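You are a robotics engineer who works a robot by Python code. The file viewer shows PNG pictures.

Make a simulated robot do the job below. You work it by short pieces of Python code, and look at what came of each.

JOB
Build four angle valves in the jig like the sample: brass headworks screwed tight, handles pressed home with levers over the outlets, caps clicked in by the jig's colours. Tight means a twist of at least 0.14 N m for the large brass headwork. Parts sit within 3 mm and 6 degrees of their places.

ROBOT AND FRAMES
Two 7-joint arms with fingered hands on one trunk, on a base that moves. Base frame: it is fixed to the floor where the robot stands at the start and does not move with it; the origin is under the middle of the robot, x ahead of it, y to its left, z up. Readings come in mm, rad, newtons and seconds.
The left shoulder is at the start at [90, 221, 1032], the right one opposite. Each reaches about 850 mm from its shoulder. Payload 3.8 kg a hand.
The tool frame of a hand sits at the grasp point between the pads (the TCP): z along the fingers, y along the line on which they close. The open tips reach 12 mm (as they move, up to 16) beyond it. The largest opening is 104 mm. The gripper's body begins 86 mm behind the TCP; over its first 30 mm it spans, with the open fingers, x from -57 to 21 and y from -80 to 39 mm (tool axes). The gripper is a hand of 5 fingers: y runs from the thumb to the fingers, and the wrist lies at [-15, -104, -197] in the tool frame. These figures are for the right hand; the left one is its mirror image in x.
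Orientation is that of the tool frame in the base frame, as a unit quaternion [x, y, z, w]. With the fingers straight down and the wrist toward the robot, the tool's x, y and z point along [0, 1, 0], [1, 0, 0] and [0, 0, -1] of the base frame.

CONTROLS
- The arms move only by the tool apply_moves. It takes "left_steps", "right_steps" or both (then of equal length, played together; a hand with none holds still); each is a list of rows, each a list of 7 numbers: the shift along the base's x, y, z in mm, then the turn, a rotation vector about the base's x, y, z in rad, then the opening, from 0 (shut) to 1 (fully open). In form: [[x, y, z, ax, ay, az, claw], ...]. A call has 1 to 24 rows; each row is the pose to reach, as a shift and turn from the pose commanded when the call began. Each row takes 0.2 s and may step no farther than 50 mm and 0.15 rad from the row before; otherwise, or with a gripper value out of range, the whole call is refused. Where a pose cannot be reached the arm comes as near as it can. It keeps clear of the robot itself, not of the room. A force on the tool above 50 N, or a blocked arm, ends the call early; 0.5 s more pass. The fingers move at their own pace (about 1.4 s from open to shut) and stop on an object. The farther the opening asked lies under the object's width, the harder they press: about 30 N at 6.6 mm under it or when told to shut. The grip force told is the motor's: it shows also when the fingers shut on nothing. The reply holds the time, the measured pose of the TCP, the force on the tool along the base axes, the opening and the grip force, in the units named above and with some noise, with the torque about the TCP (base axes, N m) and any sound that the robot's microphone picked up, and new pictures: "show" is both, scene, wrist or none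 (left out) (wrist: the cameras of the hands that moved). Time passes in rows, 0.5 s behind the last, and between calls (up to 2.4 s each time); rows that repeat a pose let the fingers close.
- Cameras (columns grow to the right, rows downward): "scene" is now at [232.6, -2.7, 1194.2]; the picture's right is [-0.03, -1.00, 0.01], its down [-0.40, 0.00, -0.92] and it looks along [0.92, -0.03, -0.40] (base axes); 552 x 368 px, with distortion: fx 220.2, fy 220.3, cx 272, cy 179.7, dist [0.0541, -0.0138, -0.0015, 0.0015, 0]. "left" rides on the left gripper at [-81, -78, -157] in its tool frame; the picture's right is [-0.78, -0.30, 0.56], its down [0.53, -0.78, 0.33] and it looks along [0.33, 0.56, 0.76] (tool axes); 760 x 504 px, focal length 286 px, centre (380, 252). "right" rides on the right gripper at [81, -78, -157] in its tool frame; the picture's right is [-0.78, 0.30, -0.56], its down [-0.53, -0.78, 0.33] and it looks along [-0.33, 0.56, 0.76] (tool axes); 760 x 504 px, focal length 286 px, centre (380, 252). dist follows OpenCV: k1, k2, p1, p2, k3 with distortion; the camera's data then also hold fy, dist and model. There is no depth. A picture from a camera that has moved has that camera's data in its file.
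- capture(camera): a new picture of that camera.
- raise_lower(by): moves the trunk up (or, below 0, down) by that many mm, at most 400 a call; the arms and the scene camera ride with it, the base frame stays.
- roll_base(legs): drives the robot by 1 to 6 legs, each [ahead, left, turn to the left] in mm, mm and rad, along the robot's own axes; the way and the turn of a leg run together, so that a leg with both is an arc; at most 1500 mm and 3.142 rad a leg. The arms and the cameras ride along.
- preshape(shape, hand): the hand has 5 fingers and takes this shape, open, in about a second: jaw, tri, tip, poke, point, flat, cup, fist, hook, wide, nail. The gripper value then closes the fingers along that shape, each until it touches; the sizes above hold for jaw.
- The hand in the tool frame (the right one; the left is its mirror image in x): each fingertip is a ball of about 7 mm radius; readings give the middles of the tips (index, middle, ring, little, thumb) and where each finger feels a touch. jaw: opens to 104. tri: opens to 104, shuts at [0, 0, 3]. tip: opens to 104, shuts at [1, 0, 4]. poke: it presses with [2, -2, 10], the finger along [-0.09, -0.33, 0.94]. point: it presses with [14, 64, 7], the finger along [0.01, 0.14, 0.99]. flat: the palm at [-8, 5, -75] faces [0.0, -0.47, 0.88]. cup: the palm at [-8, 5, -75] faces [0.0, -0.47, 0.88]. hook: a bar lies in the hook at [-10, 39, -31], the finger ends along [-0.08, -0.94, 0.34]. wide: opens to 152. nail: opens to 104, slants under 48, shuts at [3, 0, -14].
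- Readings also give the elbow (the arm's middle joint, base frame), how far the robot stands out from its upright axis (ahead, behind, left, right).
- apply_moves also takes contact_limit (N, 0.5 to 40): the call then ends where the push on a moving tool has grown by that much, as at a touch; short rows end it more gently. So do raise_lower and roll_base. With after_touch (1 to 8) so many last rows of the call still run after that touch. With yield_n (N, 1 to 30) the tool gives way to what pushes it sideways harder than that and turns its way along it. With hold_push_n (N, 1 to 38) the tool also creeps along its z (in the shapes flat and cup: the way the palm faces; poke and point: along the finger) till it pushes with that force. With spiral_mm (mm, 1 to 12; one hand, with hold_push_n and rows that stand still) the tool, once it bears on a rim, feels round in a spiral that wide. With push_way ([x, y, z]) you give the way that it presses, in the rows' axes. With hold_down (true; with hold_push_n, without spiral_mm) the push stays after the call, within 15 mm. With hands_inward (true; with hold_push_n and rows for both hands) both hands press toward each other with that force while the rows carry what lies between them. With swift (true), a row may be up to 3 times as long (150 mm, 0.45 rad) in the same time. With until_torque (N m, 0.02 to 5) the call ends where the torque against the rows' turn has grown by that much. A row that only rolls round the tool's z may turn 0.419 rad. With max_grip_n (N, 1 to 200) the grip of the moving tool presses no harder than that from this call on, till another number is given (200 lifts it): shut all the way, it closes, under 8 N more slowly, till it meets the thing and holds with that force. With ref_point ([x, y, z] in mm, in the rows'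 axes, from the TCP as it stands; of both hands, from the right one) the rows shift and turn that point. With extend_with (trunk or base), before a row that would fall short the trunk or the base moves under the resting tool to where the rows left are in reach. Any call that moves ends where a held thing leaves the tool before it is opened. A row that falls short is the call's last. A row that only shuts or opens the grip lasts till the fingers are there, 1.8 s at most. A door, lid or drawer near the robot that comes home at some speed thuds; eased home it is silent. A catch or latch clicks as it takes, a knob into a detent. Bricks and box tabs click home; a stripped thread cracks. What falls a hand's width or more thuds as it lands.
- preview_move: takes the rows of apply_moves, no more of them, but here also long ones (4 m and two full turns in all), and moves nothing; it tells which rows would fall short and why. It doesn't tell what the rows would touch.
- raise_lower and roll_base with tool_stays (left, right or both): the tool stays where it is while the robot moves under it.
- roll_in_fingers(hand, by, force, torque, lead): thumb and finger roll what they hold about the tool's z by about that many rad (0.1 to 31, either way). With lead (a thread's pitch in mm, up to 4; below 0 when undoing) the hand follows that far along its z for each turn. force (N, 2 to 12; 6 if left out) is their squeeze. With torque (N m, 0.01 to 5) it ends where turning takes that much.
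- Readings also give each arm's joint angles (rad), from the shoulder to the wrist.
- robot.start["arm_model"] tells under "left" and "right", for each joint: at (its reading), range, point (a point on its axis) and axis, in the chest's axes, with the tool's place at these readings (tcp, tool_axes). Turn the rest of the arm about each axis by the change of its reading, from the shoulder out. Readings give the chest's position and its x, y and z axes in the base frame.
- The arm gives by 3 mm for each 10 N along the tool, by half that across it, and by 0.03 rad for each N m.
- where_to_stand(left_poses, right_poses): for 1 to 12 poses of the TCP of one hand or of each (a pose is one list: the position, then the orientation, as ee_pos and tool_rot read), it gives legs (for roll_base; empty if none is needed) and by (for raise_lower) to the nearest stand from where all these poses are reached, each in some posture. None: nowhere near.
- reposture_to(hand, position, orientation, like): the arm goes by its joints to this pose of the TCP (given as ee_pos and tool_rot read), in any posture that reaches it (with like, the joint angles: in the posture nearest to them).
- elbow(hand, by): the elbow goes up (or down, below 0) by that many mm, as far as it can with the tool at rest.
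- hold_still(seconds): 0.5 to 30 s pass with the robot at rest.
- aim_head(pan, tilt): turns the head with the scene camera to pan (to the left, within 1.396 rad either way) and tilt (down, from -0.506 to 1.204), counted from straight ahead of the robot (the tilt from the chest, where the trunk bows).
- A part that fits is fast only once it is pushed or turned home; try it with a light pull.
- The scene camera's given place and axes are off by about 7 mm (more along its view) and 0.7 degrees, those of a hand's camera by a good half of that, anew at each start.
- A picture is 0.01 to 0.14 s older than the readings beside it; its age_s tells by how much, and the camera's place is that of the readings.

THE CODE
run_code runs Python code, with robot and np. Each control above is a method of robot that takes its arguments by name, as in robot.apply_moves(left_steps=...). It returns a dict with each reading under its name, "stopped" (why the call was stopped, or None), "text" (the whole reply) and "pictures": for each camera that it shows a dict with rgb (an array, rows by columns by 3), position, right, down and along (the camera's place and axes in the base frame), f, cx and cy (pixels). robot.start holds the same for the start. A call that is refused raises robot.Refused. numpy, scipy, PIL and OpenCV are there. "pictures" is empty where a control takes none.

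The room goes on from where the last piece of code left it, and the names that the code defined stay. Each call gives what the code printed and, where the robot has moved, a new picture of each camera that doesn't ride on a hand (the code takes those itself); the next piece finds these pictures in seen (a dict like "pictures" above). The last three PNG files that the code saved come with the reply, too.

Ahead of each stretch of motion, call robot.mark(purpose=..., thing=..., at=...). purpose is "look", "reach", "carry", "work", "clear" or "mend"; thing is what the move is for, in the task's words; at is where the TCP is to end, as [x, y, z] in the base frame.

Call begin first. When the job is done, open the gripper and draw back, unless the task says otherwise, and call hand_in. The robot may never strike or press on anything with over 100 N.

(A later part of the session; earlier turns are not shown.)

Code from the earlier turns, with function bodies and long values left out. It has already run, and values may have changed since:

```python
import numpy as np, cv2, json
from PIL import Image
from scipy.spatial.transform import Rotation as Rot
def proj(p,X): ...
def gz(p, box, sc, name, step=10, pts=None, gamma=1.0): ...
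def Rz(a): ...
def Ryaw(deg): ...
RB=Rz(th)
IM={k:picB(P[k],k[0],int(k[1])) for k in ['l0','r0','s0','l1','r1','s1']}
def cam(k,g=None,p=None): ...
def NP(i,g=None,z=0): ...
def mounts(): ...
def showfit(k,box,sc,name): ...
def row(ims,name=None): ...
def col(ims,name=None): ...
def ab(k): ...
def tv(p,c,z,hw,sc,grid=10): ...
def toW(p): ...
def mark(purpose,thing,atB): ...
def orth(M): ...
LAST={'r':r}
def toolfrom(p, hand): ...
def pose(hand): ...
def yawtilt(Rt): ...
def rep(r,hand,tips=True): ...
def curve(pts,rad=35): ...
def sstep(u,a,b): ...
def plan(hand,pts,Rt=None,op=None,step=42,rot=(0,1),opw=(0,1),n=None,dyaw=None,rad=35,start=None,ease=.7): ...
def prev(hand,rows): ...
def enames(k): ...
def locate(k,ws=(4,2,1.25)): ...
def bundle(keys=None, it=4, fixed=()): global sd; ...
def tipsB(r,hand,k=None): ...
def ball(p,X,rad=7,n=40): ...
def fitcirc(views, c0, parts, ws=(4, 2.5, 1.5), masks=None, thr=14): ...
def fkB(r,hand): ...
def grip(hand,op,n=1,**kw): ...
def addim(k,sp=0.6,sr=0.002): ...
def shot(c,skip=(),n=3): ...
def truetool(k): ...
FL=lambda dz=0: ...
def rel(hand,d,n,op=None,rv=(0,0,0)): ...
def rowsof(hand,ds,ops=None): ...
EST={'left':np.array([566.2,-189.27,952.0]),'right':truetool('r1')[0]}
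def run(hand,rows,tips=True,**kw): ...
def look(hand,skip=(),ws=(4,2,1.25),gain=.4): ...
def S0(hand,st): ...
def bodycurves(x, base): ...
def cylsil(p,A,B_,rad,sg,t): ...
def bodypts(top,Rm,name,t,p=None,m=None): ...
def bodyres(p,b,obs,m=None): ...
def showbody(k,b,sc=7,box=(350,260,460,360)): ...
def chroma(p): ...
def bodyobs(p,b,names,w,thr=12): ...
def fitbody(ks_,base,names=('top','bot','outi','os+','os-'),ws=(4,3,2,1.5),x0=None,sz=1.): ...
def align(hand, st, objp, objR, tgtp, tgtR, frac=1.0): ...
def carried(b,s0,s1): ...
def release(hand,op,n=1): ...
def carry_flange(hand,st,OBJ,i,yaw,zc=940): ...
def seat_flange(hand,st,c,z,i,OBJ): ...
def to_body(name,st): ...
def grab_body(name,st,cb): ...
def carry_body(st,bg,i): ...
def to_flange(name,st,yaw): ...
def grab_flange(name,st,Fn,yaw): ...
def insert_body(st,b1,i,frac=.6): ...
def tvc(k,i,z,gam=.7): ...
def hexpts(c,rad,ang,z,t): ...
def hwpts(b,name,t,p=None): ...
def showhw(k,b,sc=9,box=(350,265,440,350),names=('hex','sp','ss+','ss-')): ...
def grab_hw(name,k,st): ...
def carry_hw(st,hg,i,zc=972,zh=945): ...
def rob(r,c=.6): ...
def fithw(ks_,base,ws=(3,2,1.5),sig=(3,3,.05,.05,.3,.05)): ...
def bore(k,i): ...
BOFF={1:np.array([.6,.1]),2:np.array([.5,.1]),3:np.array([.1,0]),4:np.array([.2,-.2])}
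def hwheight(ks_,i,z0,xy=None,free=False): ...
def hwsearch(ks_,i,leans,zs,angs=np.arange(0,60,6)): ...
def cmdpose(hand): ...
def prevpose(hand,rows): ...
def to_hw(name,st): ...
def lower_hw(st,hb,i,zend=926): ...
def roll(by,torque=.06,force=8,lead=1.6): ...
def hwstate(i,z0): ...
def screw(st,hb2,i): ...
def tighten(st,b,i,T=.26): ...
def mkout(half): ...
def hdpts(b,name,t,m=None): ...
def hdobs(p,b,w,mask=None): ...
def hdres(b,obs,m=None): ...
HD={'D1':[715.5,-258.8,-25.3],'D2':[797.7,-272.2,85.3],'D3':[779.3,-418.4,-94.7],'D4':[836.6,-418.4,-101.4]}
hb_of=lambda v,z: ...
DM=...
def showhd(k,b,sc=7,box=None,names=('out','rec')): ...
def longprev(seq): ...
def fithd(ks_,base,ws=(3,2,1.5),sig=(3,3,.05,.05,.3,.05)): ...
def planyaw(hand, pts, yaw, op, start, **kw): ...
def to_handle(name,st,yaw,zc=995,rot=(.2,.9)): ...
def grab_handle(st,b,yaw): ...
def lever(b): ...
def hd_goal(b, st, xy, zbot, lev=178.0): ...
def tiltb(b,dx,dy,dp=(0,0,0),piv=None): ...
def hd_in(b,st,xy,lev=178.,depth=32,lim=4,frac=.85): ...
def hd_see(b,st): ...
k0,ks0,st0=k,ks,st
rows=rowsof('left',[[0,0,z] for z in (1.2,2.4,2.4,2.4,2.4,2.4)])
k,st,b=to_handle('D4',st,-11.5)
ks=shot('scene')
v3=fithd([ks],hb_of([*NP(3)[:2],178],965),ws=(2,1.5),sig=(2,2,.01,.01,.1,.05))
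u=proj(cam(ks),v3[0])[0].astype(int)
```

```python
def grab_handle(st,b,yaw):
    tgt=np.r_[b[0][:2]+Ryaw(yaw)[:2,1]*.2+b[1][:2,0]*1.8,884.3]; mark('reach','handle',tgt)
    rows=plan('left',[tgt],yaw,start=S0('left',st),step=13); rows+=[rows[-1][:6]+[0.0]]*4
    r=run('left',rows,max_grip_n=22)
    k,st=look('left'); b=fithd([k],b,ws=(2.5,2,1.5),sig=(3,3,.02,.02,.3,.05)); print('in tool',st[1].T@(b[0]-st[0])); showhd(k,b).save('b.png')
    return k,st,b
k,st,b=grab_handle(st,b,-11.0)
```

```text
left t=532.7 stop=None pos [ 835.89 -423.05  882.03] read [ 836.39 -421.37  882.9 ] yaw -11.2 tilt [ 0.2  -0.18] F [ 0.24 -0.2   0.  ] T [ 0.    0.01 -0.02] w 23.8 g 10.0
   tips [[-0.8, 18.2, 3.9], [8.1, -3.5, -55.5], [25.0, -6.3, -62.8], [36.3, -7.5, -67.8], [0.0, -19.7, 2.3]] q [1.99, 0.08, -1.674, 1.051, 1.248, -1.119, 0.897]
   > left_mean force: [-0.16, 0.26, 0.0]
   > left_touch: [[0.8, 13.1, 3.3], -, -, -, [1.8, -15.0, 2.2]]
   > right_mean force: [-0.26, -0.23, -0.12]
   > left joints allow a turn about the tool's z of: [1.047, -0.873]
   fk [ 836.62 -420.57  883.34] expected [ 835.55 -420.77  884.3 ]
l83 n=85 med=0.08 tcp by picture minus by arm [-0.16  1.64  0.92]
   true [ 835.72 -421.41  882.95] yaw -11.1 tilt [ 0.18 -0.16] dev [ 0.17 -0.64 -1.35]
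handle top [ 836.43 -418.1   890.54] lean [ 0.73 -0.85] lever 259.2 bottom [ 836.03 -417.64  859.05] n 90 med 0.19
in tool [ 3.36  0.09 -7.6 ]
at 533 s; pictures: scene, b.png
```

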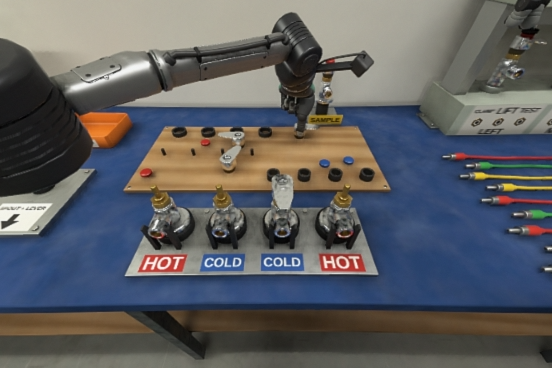

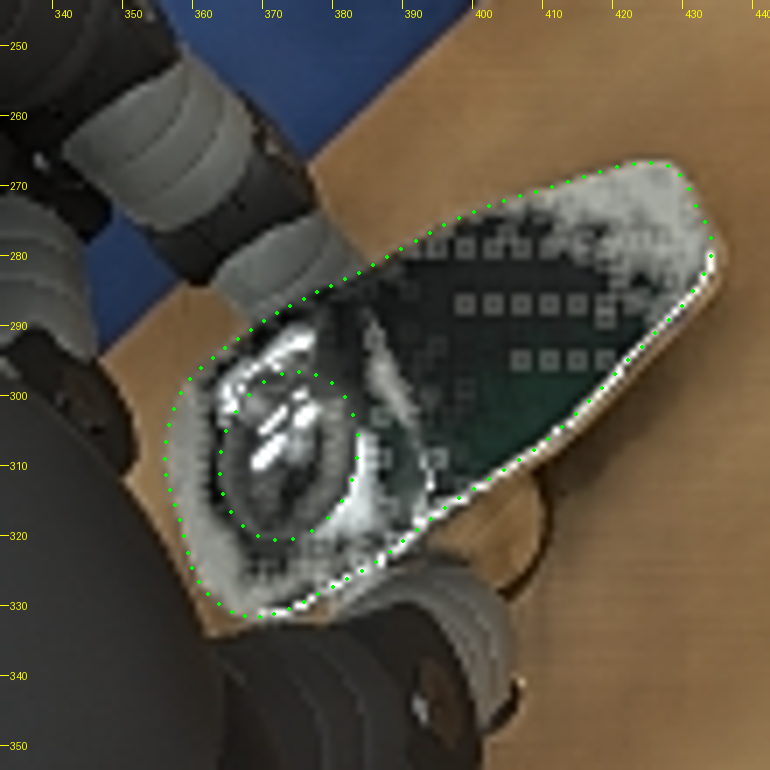

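```python
def hd_carry(b,st,i,via=(45,0),rot=(.2,.92),yaw=None,zl=985,zc=1003):
    pg,Rg=hd_goal(b,st,NP(i)[:2]+BOFF[i],964); yw=yawtilt(Rg)[0]
    rows=plan('left',[np.r_[EST['left'][:2],zl],np.r_[pg[:2]+via,zc],pg],yw,rot=rot,start=S0('left',st),step=38,rad=45)
    rows=[[0,0,0,0,0,0,0.]]+rows; assert len(rows)<=24 and 'every row' in prev('left',rows)
    mark('carry','handle',pg); r=run('left',rows,tips=False)
    k,s=look('left',gain=.6); ks=shot('scene'); locate(ks)
    b2=fithd([k,ks],carried(b,st,s),ws=(3,2,1.5),sig=(3,3,.1,.1,.1,1)); b2=fithd([k,ks],b2,ws=(2,1.5),sig=(3,3,.1,.1,.1,1)); print('in tool',s[1].T@(b2[0]-s[0]))
    row([showhd(k,b2,6,names=('out','rec','bot')),showhd(ks,b2,8,names=('out','rec','bot'))],'a.png')
    h=hwheight([k,ks],i,923.4,free=True); print('off',h[0][:2]-NP(i)[:2])
    u=proj(cam(ks),h[0])[0].astype(int); nm=('hex','hexb','col')
    row([showhw(k,h,8,(385,280,475,370),names=nm),showhw(ks,h,10,(u[0]-36,u[1]-30,u[0]+36,u[1]+42),names=nm)],'b.png')
    return k,ks,s,b2,h
k,ks,st,b,h=hd_carry(b,st,4,via=(45,3))
```

```text
preview: 18 every row is in reach
left fingertips at the last pose, as now bent (base frame): [[699.0, -223.0, 984.0], [699.0, -200.0, 1045.0], [714.0, -191.0, 1051.0], [724.0, -187.0, 1056.0], [686.0, -187.0, 985.0]]
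left t=536.9 stop=None pos [ 564.35 -448.26  986.39] read [ 565.25 -449.46  986.2 ] yaw -92.0 tilt [-0.26 -0.25] F [ 0.   0.  -0.4] T [-0.03  0.    0.03] w 21.9 g 22.1
   > left_touch: [[1.1, 14.0, 3.5], -, -, -, [1.7, -14.2, 1.3]]
   > left joints allow a turn about the tool's z of: [1.745, -2.967]
   fk [ 565.93 -449.13  987.42] expected [ 566.13 -449.64  987.95]
l84 n=116 med=0.06 tcp by picture minus by arm [-0.15 -1.01  0.27]
   true [ 564.2  -449.27  986.67] yaw -92.1 tilt [-0.17 -0.24] dev [-1.93  0.37 -1.28]
s40 n=422 med=0.11
handle top [ 568.47 -450.5   992.93] lean [ 7.88 -4.58] lever 175.3 bottom [ 564.14 -447.98  961.83] n 171 med 0.43
handle top [ 568.6  -450.61  992.71] lean [ 7.97 -4.35] lever 175.3 bottom [ 564.22 -448.22  961.61] n 171 med 0.43
in tool [ 4.42  1.21 -6.05]
headwork [ 569.13 -449.26  923.52] lean [-0.08  0.05] turn 55.4 thread end [ 569.14 -449.27  912.52] med 0.42
  gap -0.85
off [-0.27  0.26]
at 537 s; pictures: scene, a.png, b.png
```

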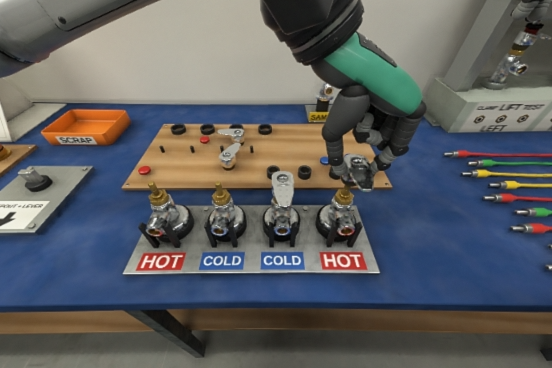

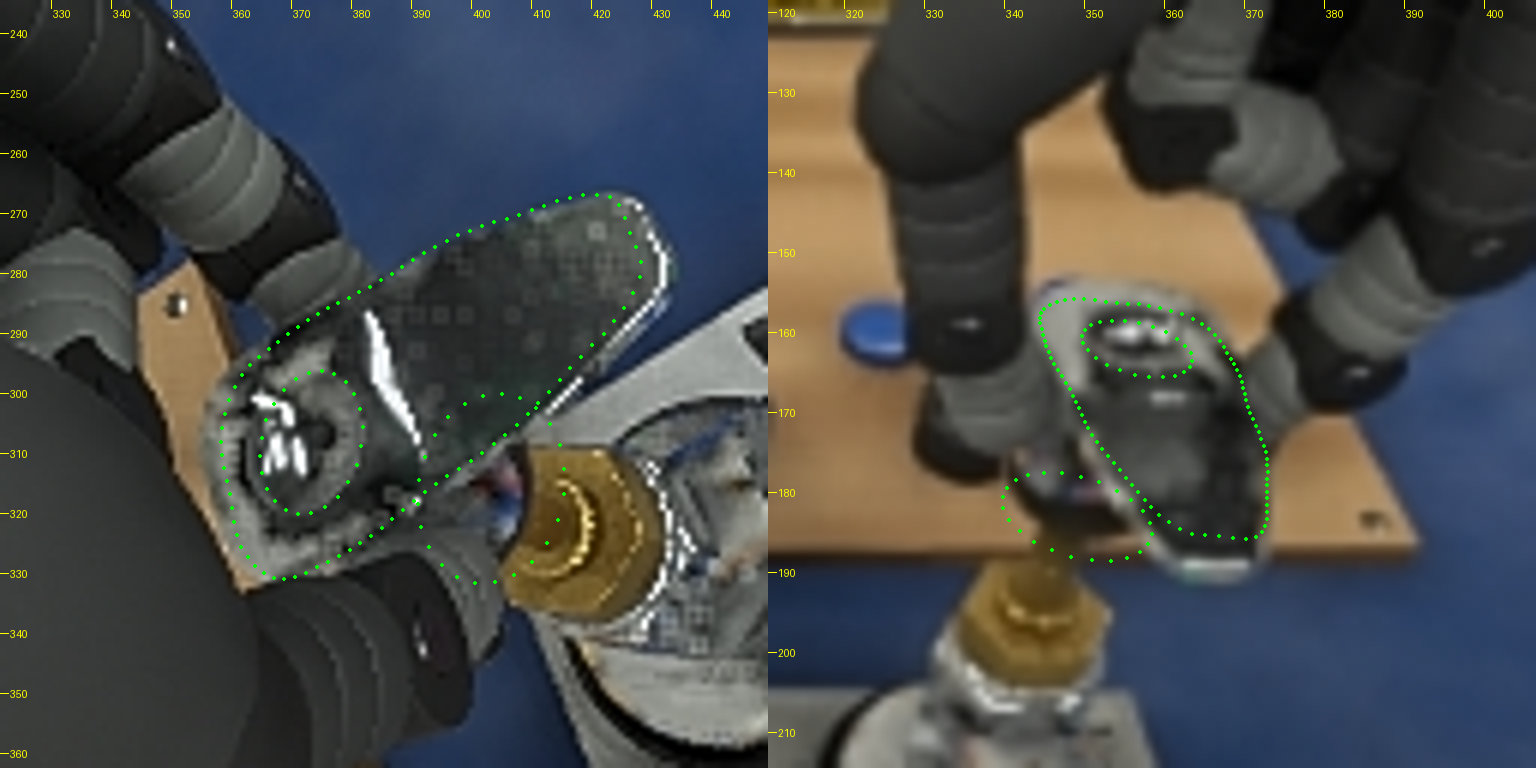

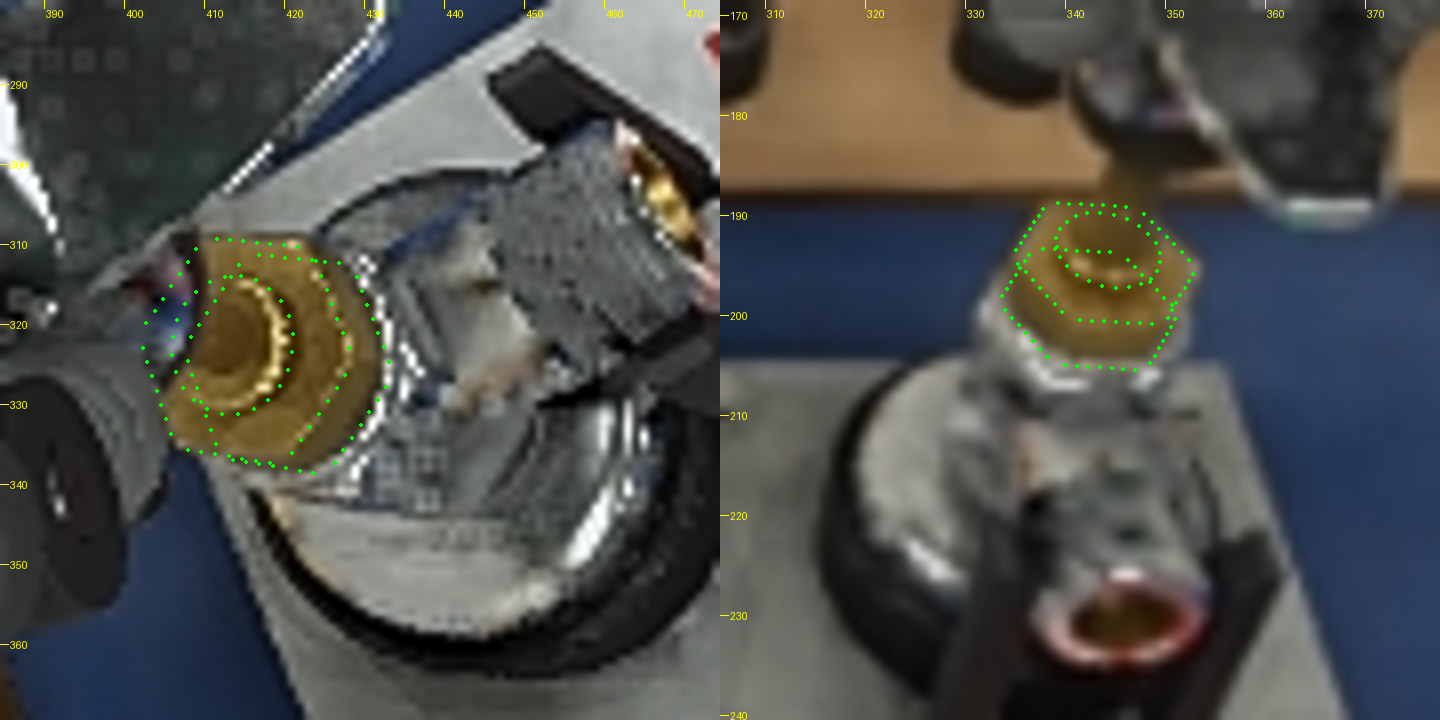

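```python
import io, contextlib
def quiet(f,*a,**kw):
    with contextlib.redirect_stdout(io.StringIO()): return f(*a,**kw)
def hdscore(ks_,b):
    s=0
    for k_ in ks_:
        p=cam(k_); obs=hdobs(p,b,1.2); r_=hdres(b,obs) if obs else np.array([]); s+=np.exp(-(r_/.45)**2).sum()
    return s
def hdprint(b): print('HANDLE top',b[0],'lean',np.degrees(b[1][:2,2]),'lever %.1f'%lever(b),'bottom',b[0]-31.5*b[1][:,2])
def hdmulti(ks_,b0,n=14,sp=(1.2,1.2,.8),sr=.03,sig=(2,2,.06,.06,.06,1),seed=0):
    rng=np.random.default_rng(seed); out=[]
    for j in range(n):
        s=j>0; bb=(b0[0]+s*rng.normal(size=3)*sp,Rot.from_rotvec(s*rng.normal(size=3)*[sr*.4,sr,sr*.4]).as_matrix()@b0[1])
        try: bb=quiet(fithd,ks_,bb,ws=(2,1.5,1.2),sig=sig)
        except Exception: continue
        out.append((hdscore(ks_,bb),bb))
    out.sort(key=lambda x:-x[0]); print('scores',[round(x[0]) for x in out[:6]])
    for x in out[:2]: hdprint(x[1])
    return out[0][1]
b0=(st[0]+st[1]@np.array([3.36,.09,-7.6]),Rz(np.radians(178)))
b=hdmulti([k,ks],b0); print('in tool',st[1].T@(b[0]-st[0]))
row([showhd(k,b,6,names=('out','rec','bot')),showhd(ks,b,8,names=('out','rec','bot'))],'a.png')
```

```text
scores [91, 89, 89, 87, 80, 74]
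HANDLE top [ 568.57 -450.32  994.2 ] lean [-1.12 -1.74] lever 178.3 bottom [ 569.18 -449.36  962.72]
HANDLE top [ 568.73 -450.44  993.91] lean [-1.07 -2.07] lever 178.5 bottom [ 569.32 -449.3   962.44]
in tool [ 4.38  0.92 -7.54]
at 537 s; pictures: a.png
```

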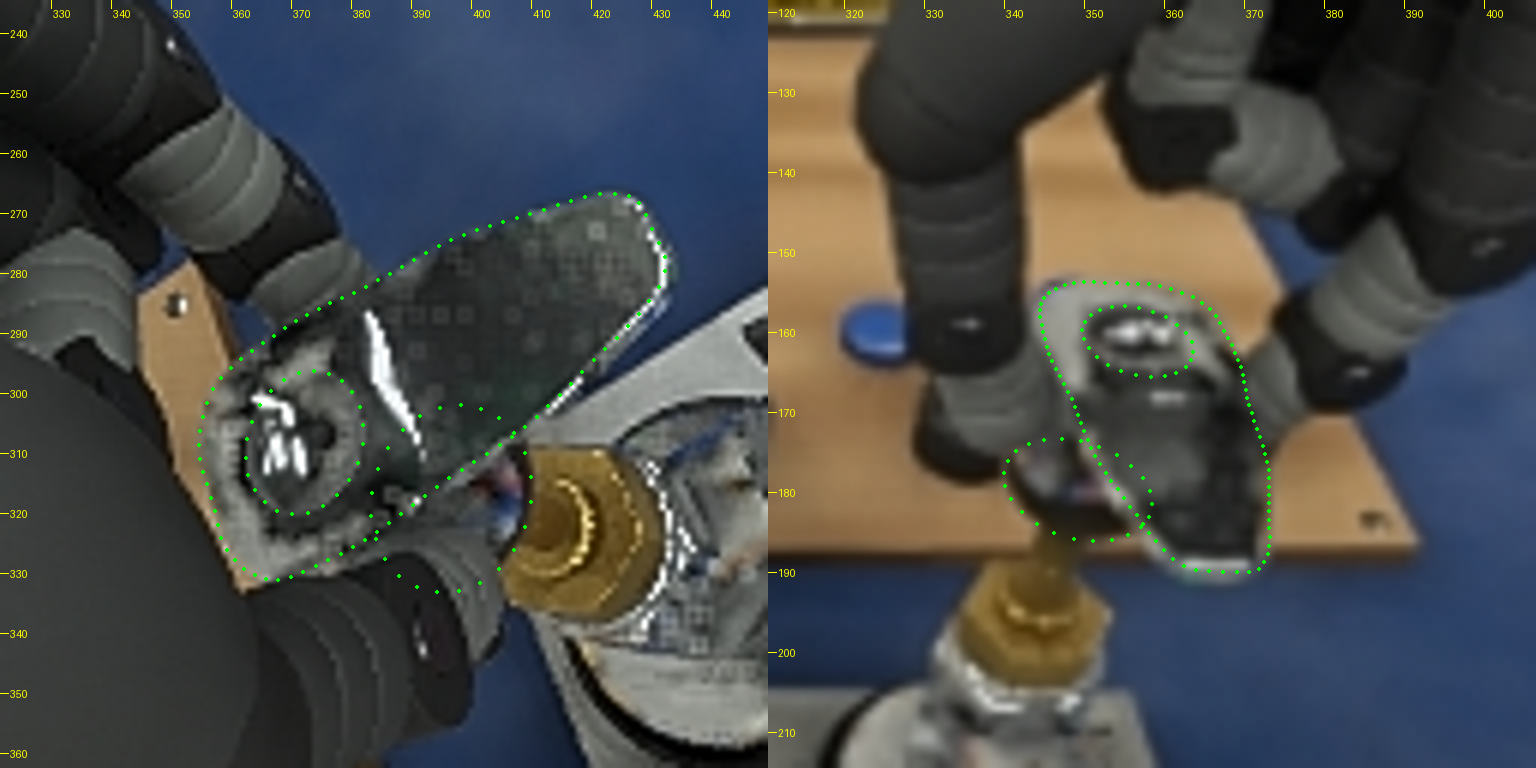

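```python
def hd_see(b,st0=None,n=8):
    k,s=look('left'); ks=shot('scene'); locate(ks)
    b2=hdmulti([k,ks],b if st0 is None else carried(b,st0,s),n=n); print('in tool',s[1].T@(b2[0]-s[0]))
    row([showhd(k,b2,6,names=('out','rec','bot')),showhd(ks,b2,8,names=('out','rec','bot'))],'a.png')
    return k,ks,s,b2
def hd_in(b,st,xy,lev=178.,lim=4,frac=.7):
    Rh=Rz(np.radians(lev)); rv=Rot.from_matrix(Rh@b[1].T).as_rotvec(); rv[:2]*=frac; D=Rot.from_rotvec(rv).as_matrix()
    bot=b[0]-31.5*b[1][:,2]; p1=np.r_[xy,bot[2]-1.5]+D@(st[0]-bot); d=p1-st[0]; print('shift',d,'turn',np.degrees(rv)); depth=bot[2]-1.5-931
    ds=[np.r_[d,rv]]+[np.r_[d-[0,0,z],rv] for z in np.linspace(0,depth,9)[1:]]
    mark('carry','handle',p1-[0,0,depth-2])
    r=run('left',rowsof('left',ds),contact_limit=lim,max_grip_n=26,tips=False)
    return hd_see(b,st)
k,ks,st,b=hd_in(b,st,np.array([569.3,-449.3]))
```

```text
shift [ 0.45  0.6  -1.44] turn [-1.22  0.79 -0.36]
left t=539.5 stop=stopped in row 9 (left hand): the force on the tool changed by as much as was asked; the commanded pose now lies on the row's line, as far along as the tool got pos [ 566.34 -450.16  957.49] read [ 567.75 -449.39  958.2 ] yaw -92.5 tilt [-0.85 -1.19] F [ 0.46  0.35 -1.9 ] T [-0.04 -0.01 -0.01] w 21.3 g 26.3
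   > left_touch: [[1.0, 14.5, 3.1], -, -, -, [1.2, -14.1, 1.5]]
   > left joints allow a turn about the tool's z of: [2.443, -3.316]
   > heard: snap
   > stopped in row 9 (left hand): the force on the tool changed by as much as was asked; the commanded pose now lies on the row's line, as far along as the tool got
   fk [ 567.2  -449.57  957.86] expected [ 565.42 -448.82  957.7 ]
l85 n=98 med=0.07 tcp by picture minus by arm [-0.03  0.71  0.81]
   true [ 566.3  -449.45  958.3 ] yaw -92.5 tilt [-0.82 -1.2 ] dev [ 0.88 -0.63  0.6 ]
s41 n=413 med=0.11
scores [97, 97, 94, 92, 91, 87]
HANDLE top [ 570.99 -450.26  966.03] lean [ 0.92 -0.11] lever 176.0 bottom [ 570.49 -450.2   934.53]
HANDLE top [ 570.99 -450.23  966.07] lean [ 0.83 -0.19] lever 176.1 bottom [ 570.53 -450.13  934.57]
in tool [ 4.61  0.76 -7.77]
at 539 s; pictures: scene, a.png
```

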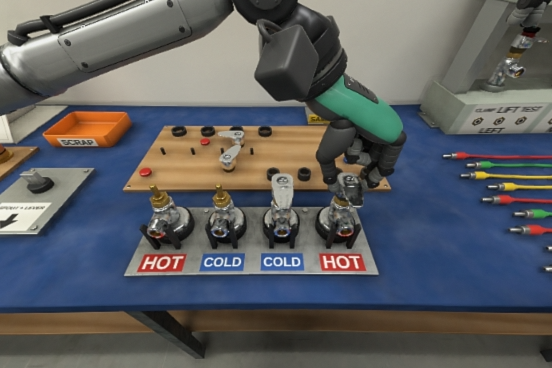

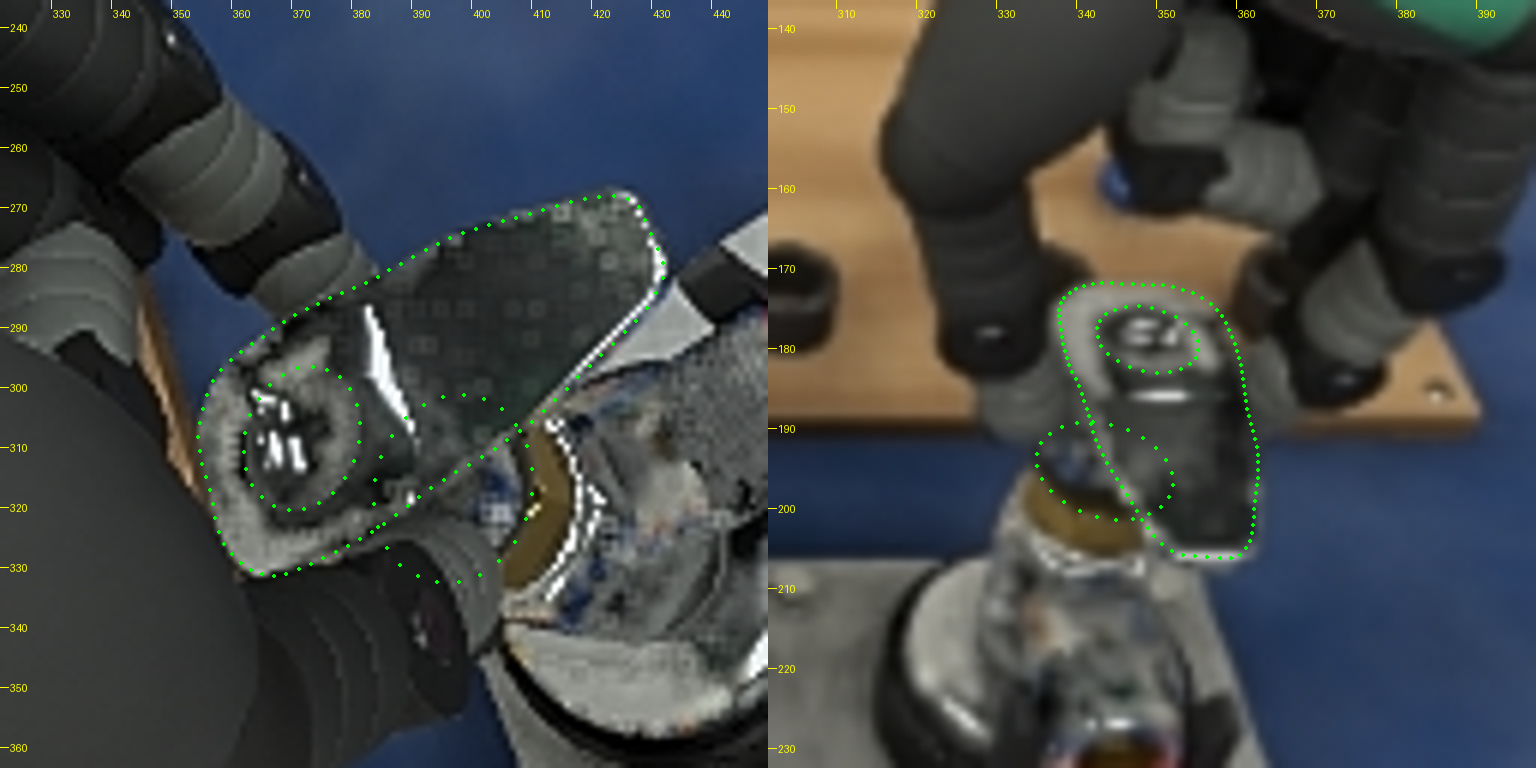

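```python
def hd_check(st,b,dxy=(0,0),press=5.5,up=3.5):
    global k0,ks0
    k0,ks0=k,ks
    mark('work','handle',st[0]+[0,0,up-1]); x,y=dxy
    zs=[-press*.5,-press,-press,-press*.4,1,up,up,up,up]
    r=run('left',rowsof('left',[[x*min(1,(j+1)/2),y*min(1,(j+1)/2),z] for j,z in enumerate(zs)]),tips=False)
    k1,ks1,s,b2=hd_see(b,st,n=4); u=proj(cam(ks1),b2[0])[0].astype(int); bx=(u[0]-40,u[1]-15,u[0]+40,u[1]+70)
    row([gz(cam(ks0),bx,8,None),gz(cam(ks1),bx,8,None)],'b.png')
    return k1,ks1,s,b2
k,ks,st,b=hd_check(st,b,(-1,.5))
```

```text
left t=541.3 stop=None pos [ 565.48 -447.78  962.3 ] read [ 565.67 -448.67  962.4 ] yaw -92.5 tilt [-0.86 -1.28] F [ 1.02 -0.95 -2.9 ] T [-0.04 -0.    0.01] w 21.2 g 26.1
   > left_mean force: [0.34, -0.53, -2.99]
   > left_touch: [[1.0, 13.5, 3.3], -, -, -, [1.8, -14.0, 1.9]]
   > right_mean force: [-0.33, 0.13, -0.04]
   > left joints allow a turn about the tool's z of: [2.443, -3.316]
   fk [ 565.8  -448.38  961.49] expected [ 564.78 -448.57  961.44]
l86 n=107 med=0.07 tcp by picture minus by arm [-0.06  0.01 -0.37]
   true [ 565.42 -447.78  961.93] yaw -92.5 tilt [-0.83 -1.3 ] dev [0.65 0.8  0.49]
s42 n=398 med=0.10
scores [95, 85, 82, 62]
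HANDLE top [ 569.9  -448.36  969.77] lean [0.1 0.1] lever 177.6 bottom [ 569.85 -448.42  938.27]
HANDLE top [ 572.07 -448.74  968.24] lean [3.12 2.61] lever 177.2 bottom [ 570.36 -450.17  936.82]
in tool [ 4.39  0.57 -7.89]
at 541 s; pictures: scene, a.png, b.png
```

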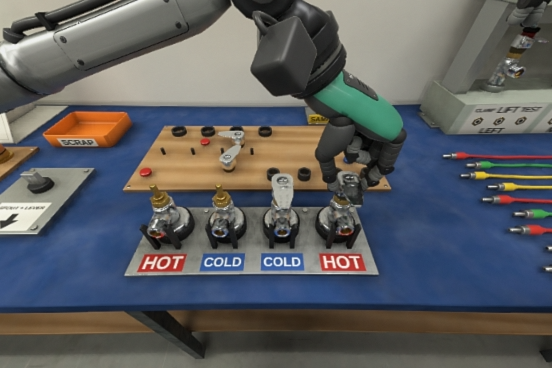

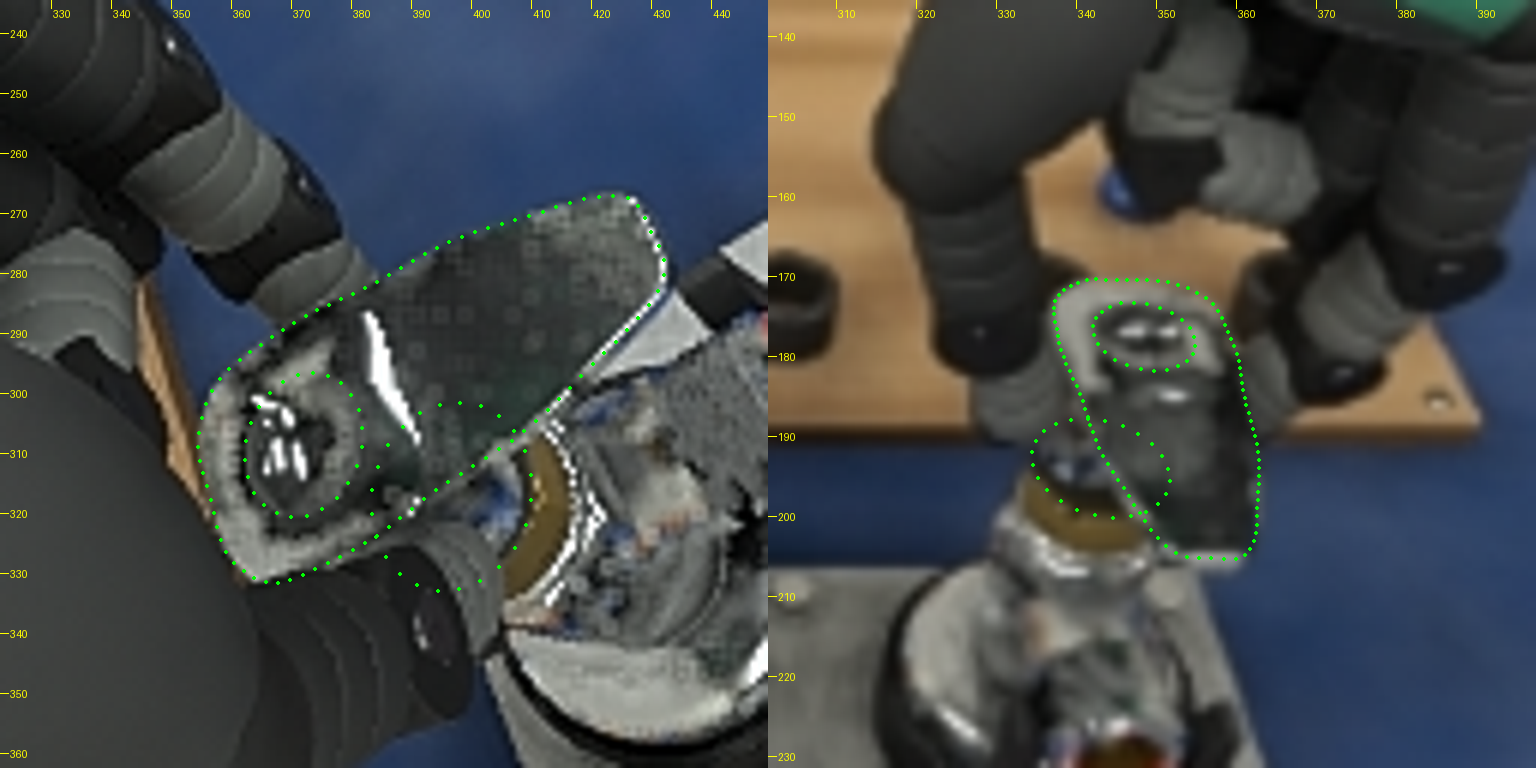

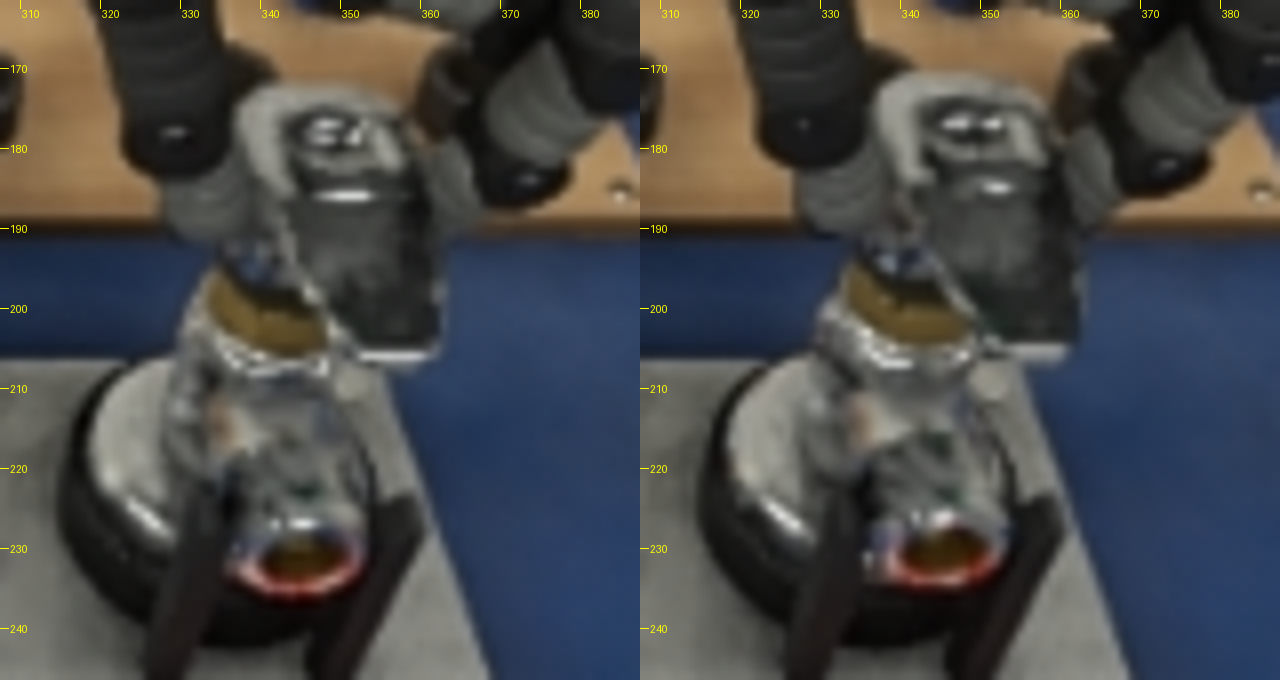

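```python
def hd_release(st,b,i,down=5.0):
    d=(NP(i)[:2]+BOFF[i]*.5-b[0][:2])*.8; mark('clear','handle',st[0]-[0,0,down]); print('recentre',d)
    return run('left',rowsof('left',[[*d/2,-down/2]]+[[*d,-down]]*4,[0,0,.4,.4,.4]),tips=False)
def runlong(hand,rows,**kw):
    # split long paths into calls of 24 rows, each counted from where the last one ended
    for j in range(0,len(rows),24):
        if j:
            p=np.array(rows[j-1][:3]); Ri=Rot.from_rotvec(rows[j-1][3:6]).inv()
            part=[list(map(float,np.r_[np.array(x[:3])-p,(Rot.from_rotvec(x[3:6])*Ri).as_rotvec(),x[6]])) for x in rows[j:j+24]]
        else: part=rows[:24]
        r=run(hand,part,tips=False,**kw)
        if r['stopped']: break
    return r
def to_handle(name,st,yaw,zc=1000,rot=(.1,.95),ease=.7):
    c=np.array(HD[name][:2]); tgt=np.r_[c,913]
    rows=plan('left',[np.r_[EST['left'][:2],zc],np.r_[c-[12,0],zc-10],tgt],yaw,.4,rot=rot,start=S0('left',st),step=42,rad=35,ease=ease); print(len(rows))
    return rows,tgt
r=hd_release(st,b,4)
rows,tgt=to_handle('D1',st,64.8)
```

```text
recentre [-0.32 -1.01]
left t=543.5 stop=None pos [ 564.93 -448.47  958.56] read [ 566.23 -448.89  957.7 ] yaw -92.6 tilt [-0.85 -1.23] F [-0.67 -0.05  0.5 ] T [ 0.02 -0.02  0.04] w 42.0 g 0.0
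   > left_mean force: [-0.21, 0.01, -0.09]
   > right_mean force: [-0.05, -0.16, 0.04]
   > left joints allow a turn about the tool's z of: [2.443, -3.316]
   fk [ 565.98 -449.12  957.35] expected [ 564.71 -449.27  956.64]
28
at 544 s; pictures: scene
```

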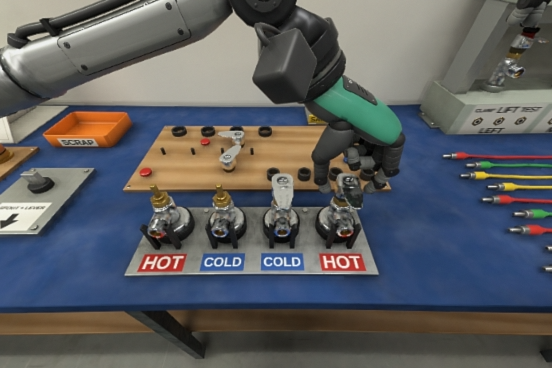

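```python
def plan2(hand,pts,yaw,op,start,n=24,r0=2,r1=None,rad=35,ease=.7,opw=(0,1)):
    # as plan, but the turn runs at an even pace from row r0 to row r1
    rows=plan(hand,pts,yaw,op,start=start,n=n,rad=rad,ease=ease,opw=opw); rv=np.array(rows[-1][3:6]); r1=r1 or n
    inc=np.zeros(n); inc[r0:r1]=1; inc[r0]=.5; inc[r1-1]=.5; w=np.cumsum(inc)/inc.sum()
    assert np.linalg.norm(rv)/inc.sum()<=.149, np.linalg.norm(rv)/inc.sum()
    for x,wi in zip(rows,w): x[3:6]=list(map(float,rv*wi))
    return rows
k,ks,st,b=hd_see((b[0]+[-.3,-1,-4],b[1]),n=6)
c=np.array(HD['D1'][:2]); tgt=np.r_[c,913]
rows=plan2('left',[np.r_[EST['left'][:2],1000],np.r_[c-[15,12],990],tgt],64.8,.4,S0('left',st),r0=3,r1=24,ease=.4)
print(np.round([np.r_[RB.T@np.array(x[:3])+EST['left'],np.degrees(x[5])] for x in rows],0))
prev('left',rows)
```

```text
l87 n=100 med=0.06 tcp by picture minus by arm [ 0.12  0.19 -1.01]
   true [ 565.06 -448.28  957.55] yaw -92.5 tilt [-0.8  -1.23] dev [0.34 0.98 0.91]
s43 n=416 med=0.10
scores [93, 92, 91, 90, 72, 50]
HANDLE top [ 569.64 -448.92  965.6 ] lean [-0.91 -0.92] lever 177.9 bottom [ 570.14 -448.41  934.11]
HANDLE top [ 569.57 -448.89  965.7 ] lean [-0.57 -0.87] lever 177.8 bottom [ 569.88 -448.41  934.21]
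in tool [ 4.5   0.61 -8.1 ]
[[ 565. -449.  966.    0.]
 [ 565. -449.  976.    0.]
 [ 566. -447.  987.    0.]
 [ 571. -441.  995.    4.]
 [ 579. -431.  998.   12.]
 [ 587. -420.  998.   20.]
 [ 596. -408.  998.   28.]
 [ 605. -396.  997.   35.]
 [ 614. -383.  996.   43.]
 [ 624. -371.  996.   51.]
 [ 633. -358.  995.   59.]
 [ 643. -345.  994.   67.]
 [ 653. -332.  993.   75.]
 [ 663. -319.  993.   83.]
 [ 672. -306.  992.   90.]
 [ 681. -294.  991.   98.]
 [ 690. -283.  987.  106.]
 [ 698. -274.  978.  114.]
 [ 703. -268.  966.  122.]
 [ 706. -266.  954.  130.]
 [ 708. -264.  942.  138.]
 [ 710. -262.  931.  146.]
 [ 712. -261.  922.  153.]
 [ 714. -259.  913.  157.]]
preview: 24 every row is in reach
left fingertips at the last pose, as now bent (base frame): [[761.0, 53.0, 909.0], [751.0, 22.0, 960.0], [734.0, 20.0, 969.0], [723.0, 18.0, 975.0], [758.0, -4.0, 910.0]]
at 544 s; pictures: scene, a.png
```

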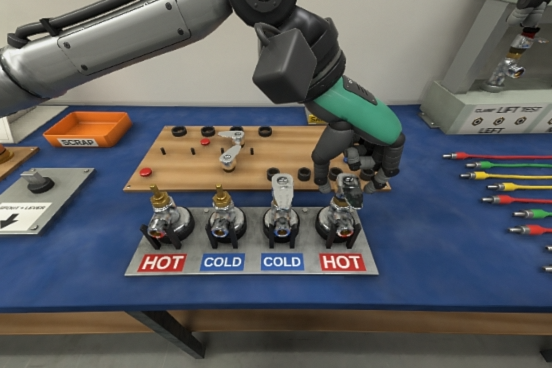

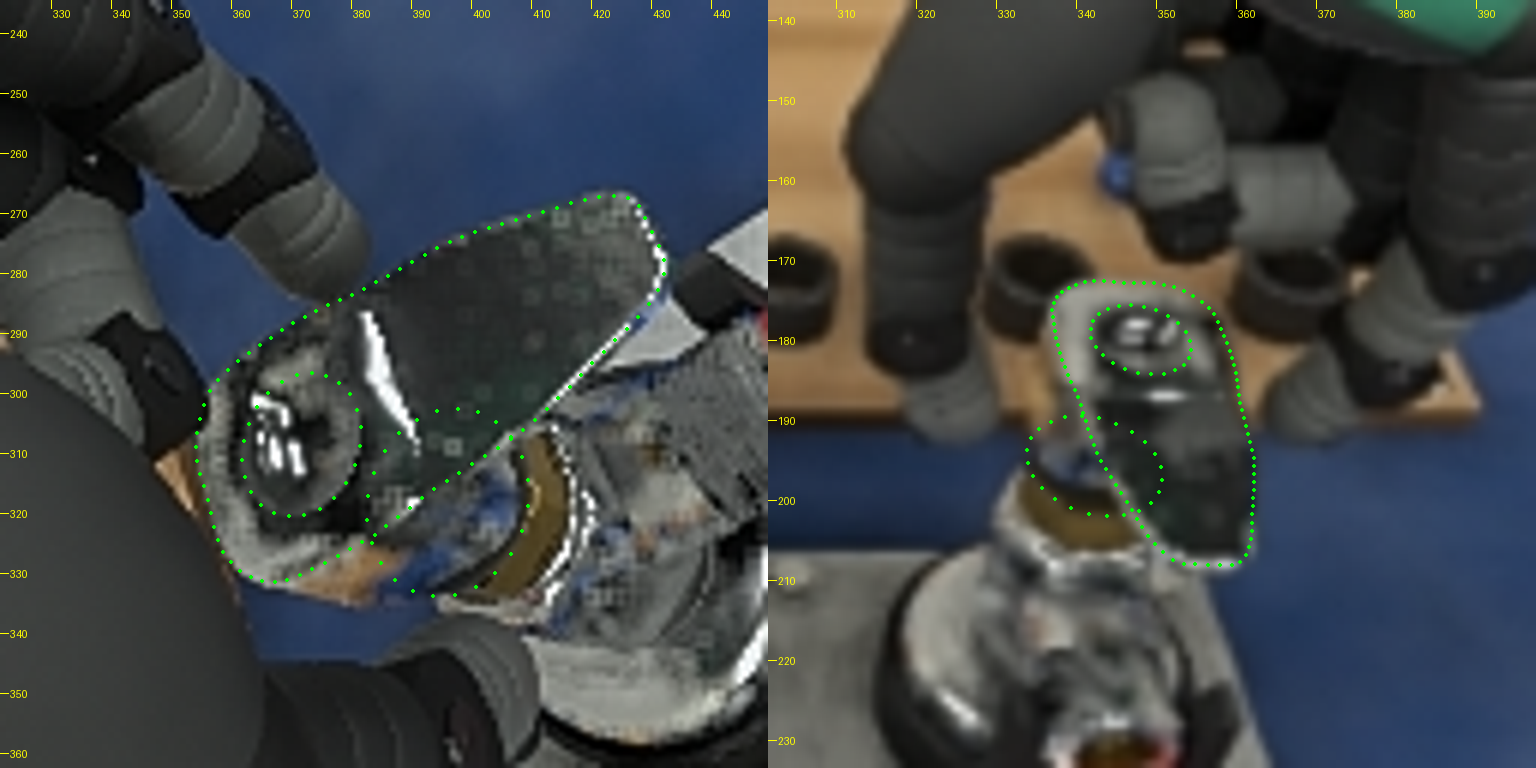

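```python
mark('reach','handle',tgt)
r=run('left',rows,tips=False)
k,st=look('left',gain=.6)
b=hdmulti([k],hb_of(HD['D1'],DM['zt']),n=6,sp=(1.5,1.5,0),sr=0,sig=(3,3,.002,.002,.3,.05)); showhd(k,b).save('a.png')
Image.fromarray(IM[k]['rgb']).save('b.png')
```

```text
left t=548.8 stop=None pos [ 711.81 -258.73  912.71] read [ 712.53 -258.41  912.5 ] yaw 64.9 tilt [0.11 0.26] F [ 0.24 -0.74  0.8 ] T [-0.   -0.03 -0.04] w 42.0 g 0.0
   > left joints allow a turn about the tool's z of: [4.014, -1.222]
   fk [ 712.91 -260.08  913.29] expected [ 713.6  -259.21  913.  ]
l88 n=144 med=0.22 tcp by picture minus by arm [ 1.85 -0.89  0.53]
   true [ 713.65 -259.63  913.24] yaw 64.8 tilt [0.4  0.28] dev [ 0.05 -0.42  0.24]
scores [49, 49, 49, 48, 48, 21]
HANDLE top [ 713.77 -259.14  890.54] lean [0.03 0.01] lever 333.9 bottom [ 713.75 -259.14  859.04]
HANDLE top [ 713.75 -259.13  890.54] lean [0.03 0.01] lever 334.0 bottom [ 713.74 -259.14  859.04]
at 549 s; pictures: scene, a.png, b.png
```

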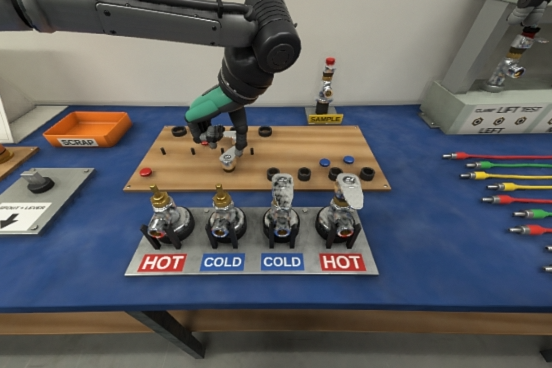

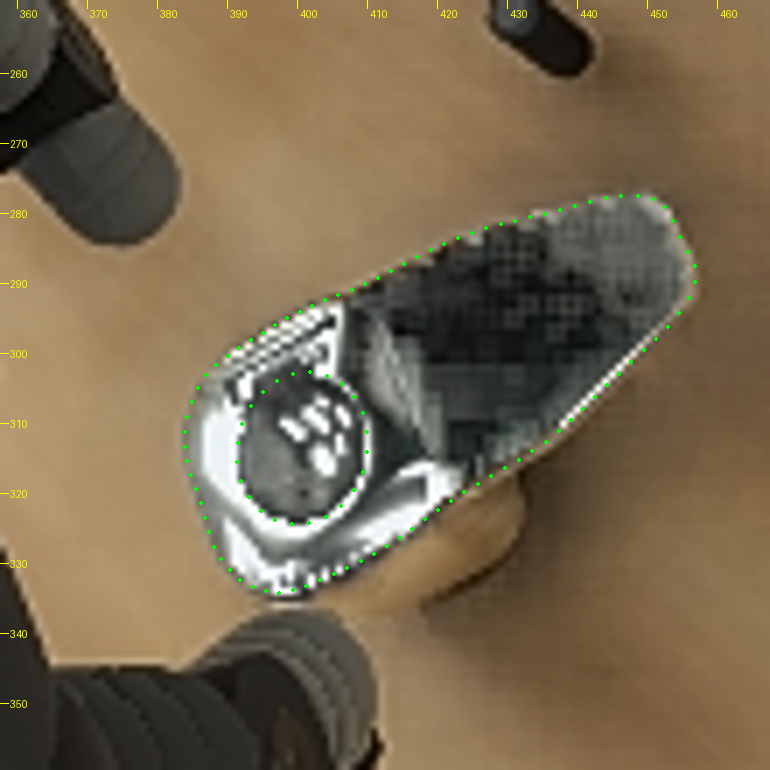

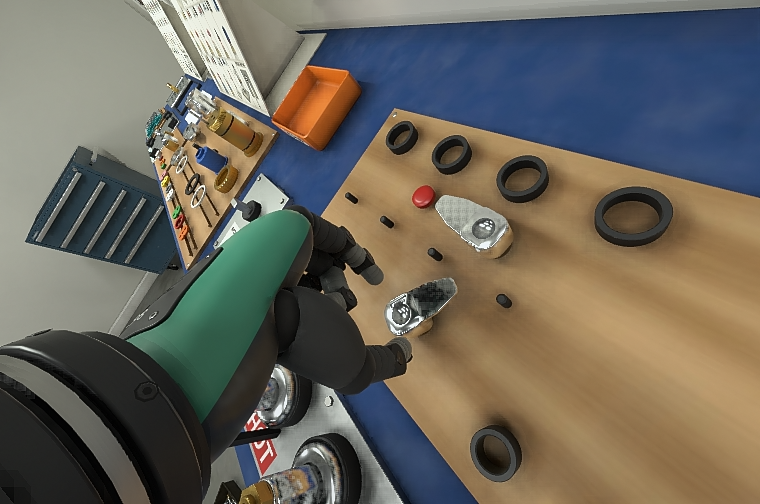

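```python
def grab_handle(st,b,yaw):
    tgt=np.r_[b[0][:2]+Ryaw(yaw)[:2,1]*.2+b[1][:2,0]*1.8,884.0]; mark('reach','handle',tgt)
    rows=plan('left',[tgt],yaw,start=S0('left',st),step=13); rows+=[rows[-1][:6]+[0.0]]*4
    r=run('left',rows,max_grip_n=22,tips=False)
    k,st=look('left'); b=hdmulti([k],b,n=6,sp=(1.5,1.5,0),sr=0,sig=(3,3,.02,.02,.3,.05)); print('in tool',st[1].T@(b[0]-st[0])); showhd(k,b).save('b.png')
    return k,st,b
k,st,b=grab_handle(st,b,64.0)
```

```text
left t=551.7 stop=None pos [ 715.15 -260.96  882.92] read [ 713.68 -259.85  882.  ] yaw 64.0 tilt [-0.35 -0.23] F [-0.5  -0.44 -0.5 ] T [0.04 0.   0.01] w 19.2 g 22.0
   > left_mean force: [-0.09, 0.36, 0.02]
   > left_touch: [[1.1, 12.3, 3.3], -, -, -, [-3.6, -15.9, 2.0]]
   > right_mean force: [0.04, 0.09, 0.13]
   > left joints allow a turn about the tool's z of: [4.538, -1.222]
   fk [ 714.59 -260.68  882.57] expected [ 715.47 -259.75  884.  ]
l89 n=133 med=0.12 tcp by picture minus by arm [0.28 0.08 0.54]
   true [ 715.44 -260.88  883.47] yaw 64.0 tilt [-0.33 -0.34] dev [-0.04 -1.12 -0.53]
scores [48, 48, 33, 24, 19, 19]
HANDLE top [ 710.96 -260.36  890.54] lean [2.22 0.29] lever 338.9 bottom [ 709.74 -260.52  859.06]
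HANDLE top [ 711.02 -260.39  890.54] lean [2.57 0.35] lever 339.2 bottom [ 709.6  -260.58  859.07]
in tool [ 4.27 -1.56 -7.05]
at 552 s; pictures: scene, b.png
```

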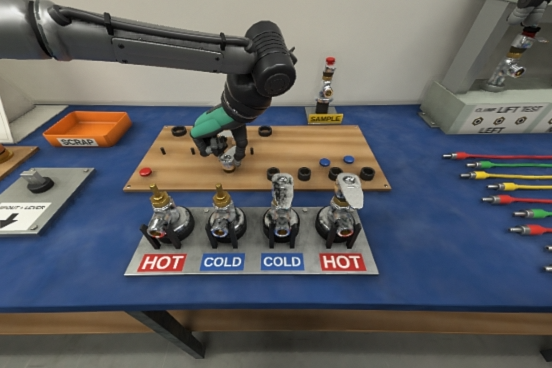

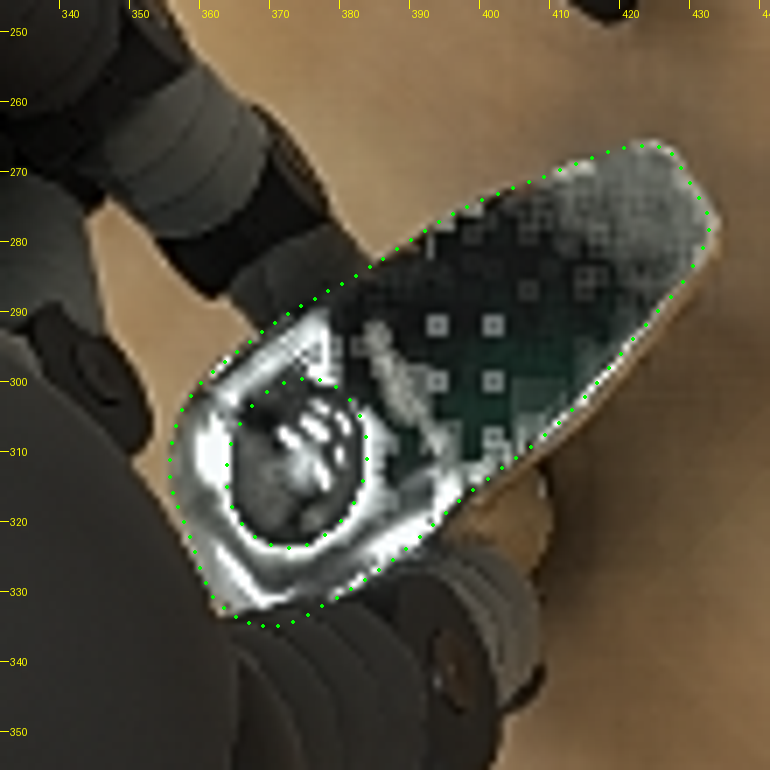

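```python
print(LAST['r']['left_fingertips'], LAST['r']['left_touch'] if 'left_touch' in LAST['r'] else '')
ks=shot('scene'); locate(ks); kr=shot('right'); locate(kr)
b2=hdmulti([k,ks],b,n=6,sig=(3,3,.05,.05,.3,1))
row([showhd(ks,b2,10,names=('out','bot')),gz(cam(ks),(190,120,267,197),10,None,gamma=.7)],'a.png')
u=proj(cam(kr),b2[0])[0].astype(int); print(u)
gz(cam(kr),(0,40,110,150),7,'b.png',gamma=.7)
T=np.array(LAST['r']['left_fingertips'])[[0,4]]
print('tips in handle frame',(st[0]+T@st[1].T-b2[0])@b2[1])
```

```text
[[-0.4, 15.1, 4.3], [7.5, -3.2, -55.7], [24.9, -7.5, -64.0], [36.1, -8.3, -67.9], [-5.0, -20.9, 3.4]] [[1.1, 12.3, 3.3], None, None, None, [-3.6, -15.9, 2.0]]
s44 n=441 med=0.09
r6 n=258 med=0.10 tcp by picture minus by arm [ 0.12  0.91 -0.05]
scores [99, 99, 98, 98, 97, 96]
HANDLE top [ 711.23 -260.96  891.43] lean [3.99 0.84] lever 339.9 bottom [ 709.04 -261.42  860.01]
HANDLE top [ 711.23 -260.94  891.39] lean [3.89 0.9 ] lever 339.8 bottom [ 709.09 -261.43  859.96]
[27 99]
tips in handle frame [[  6.6   16.91 -11.37]
 [  7.4  -19.38 -11.52]]
at 552 s; pictures: a.png, b.png
```

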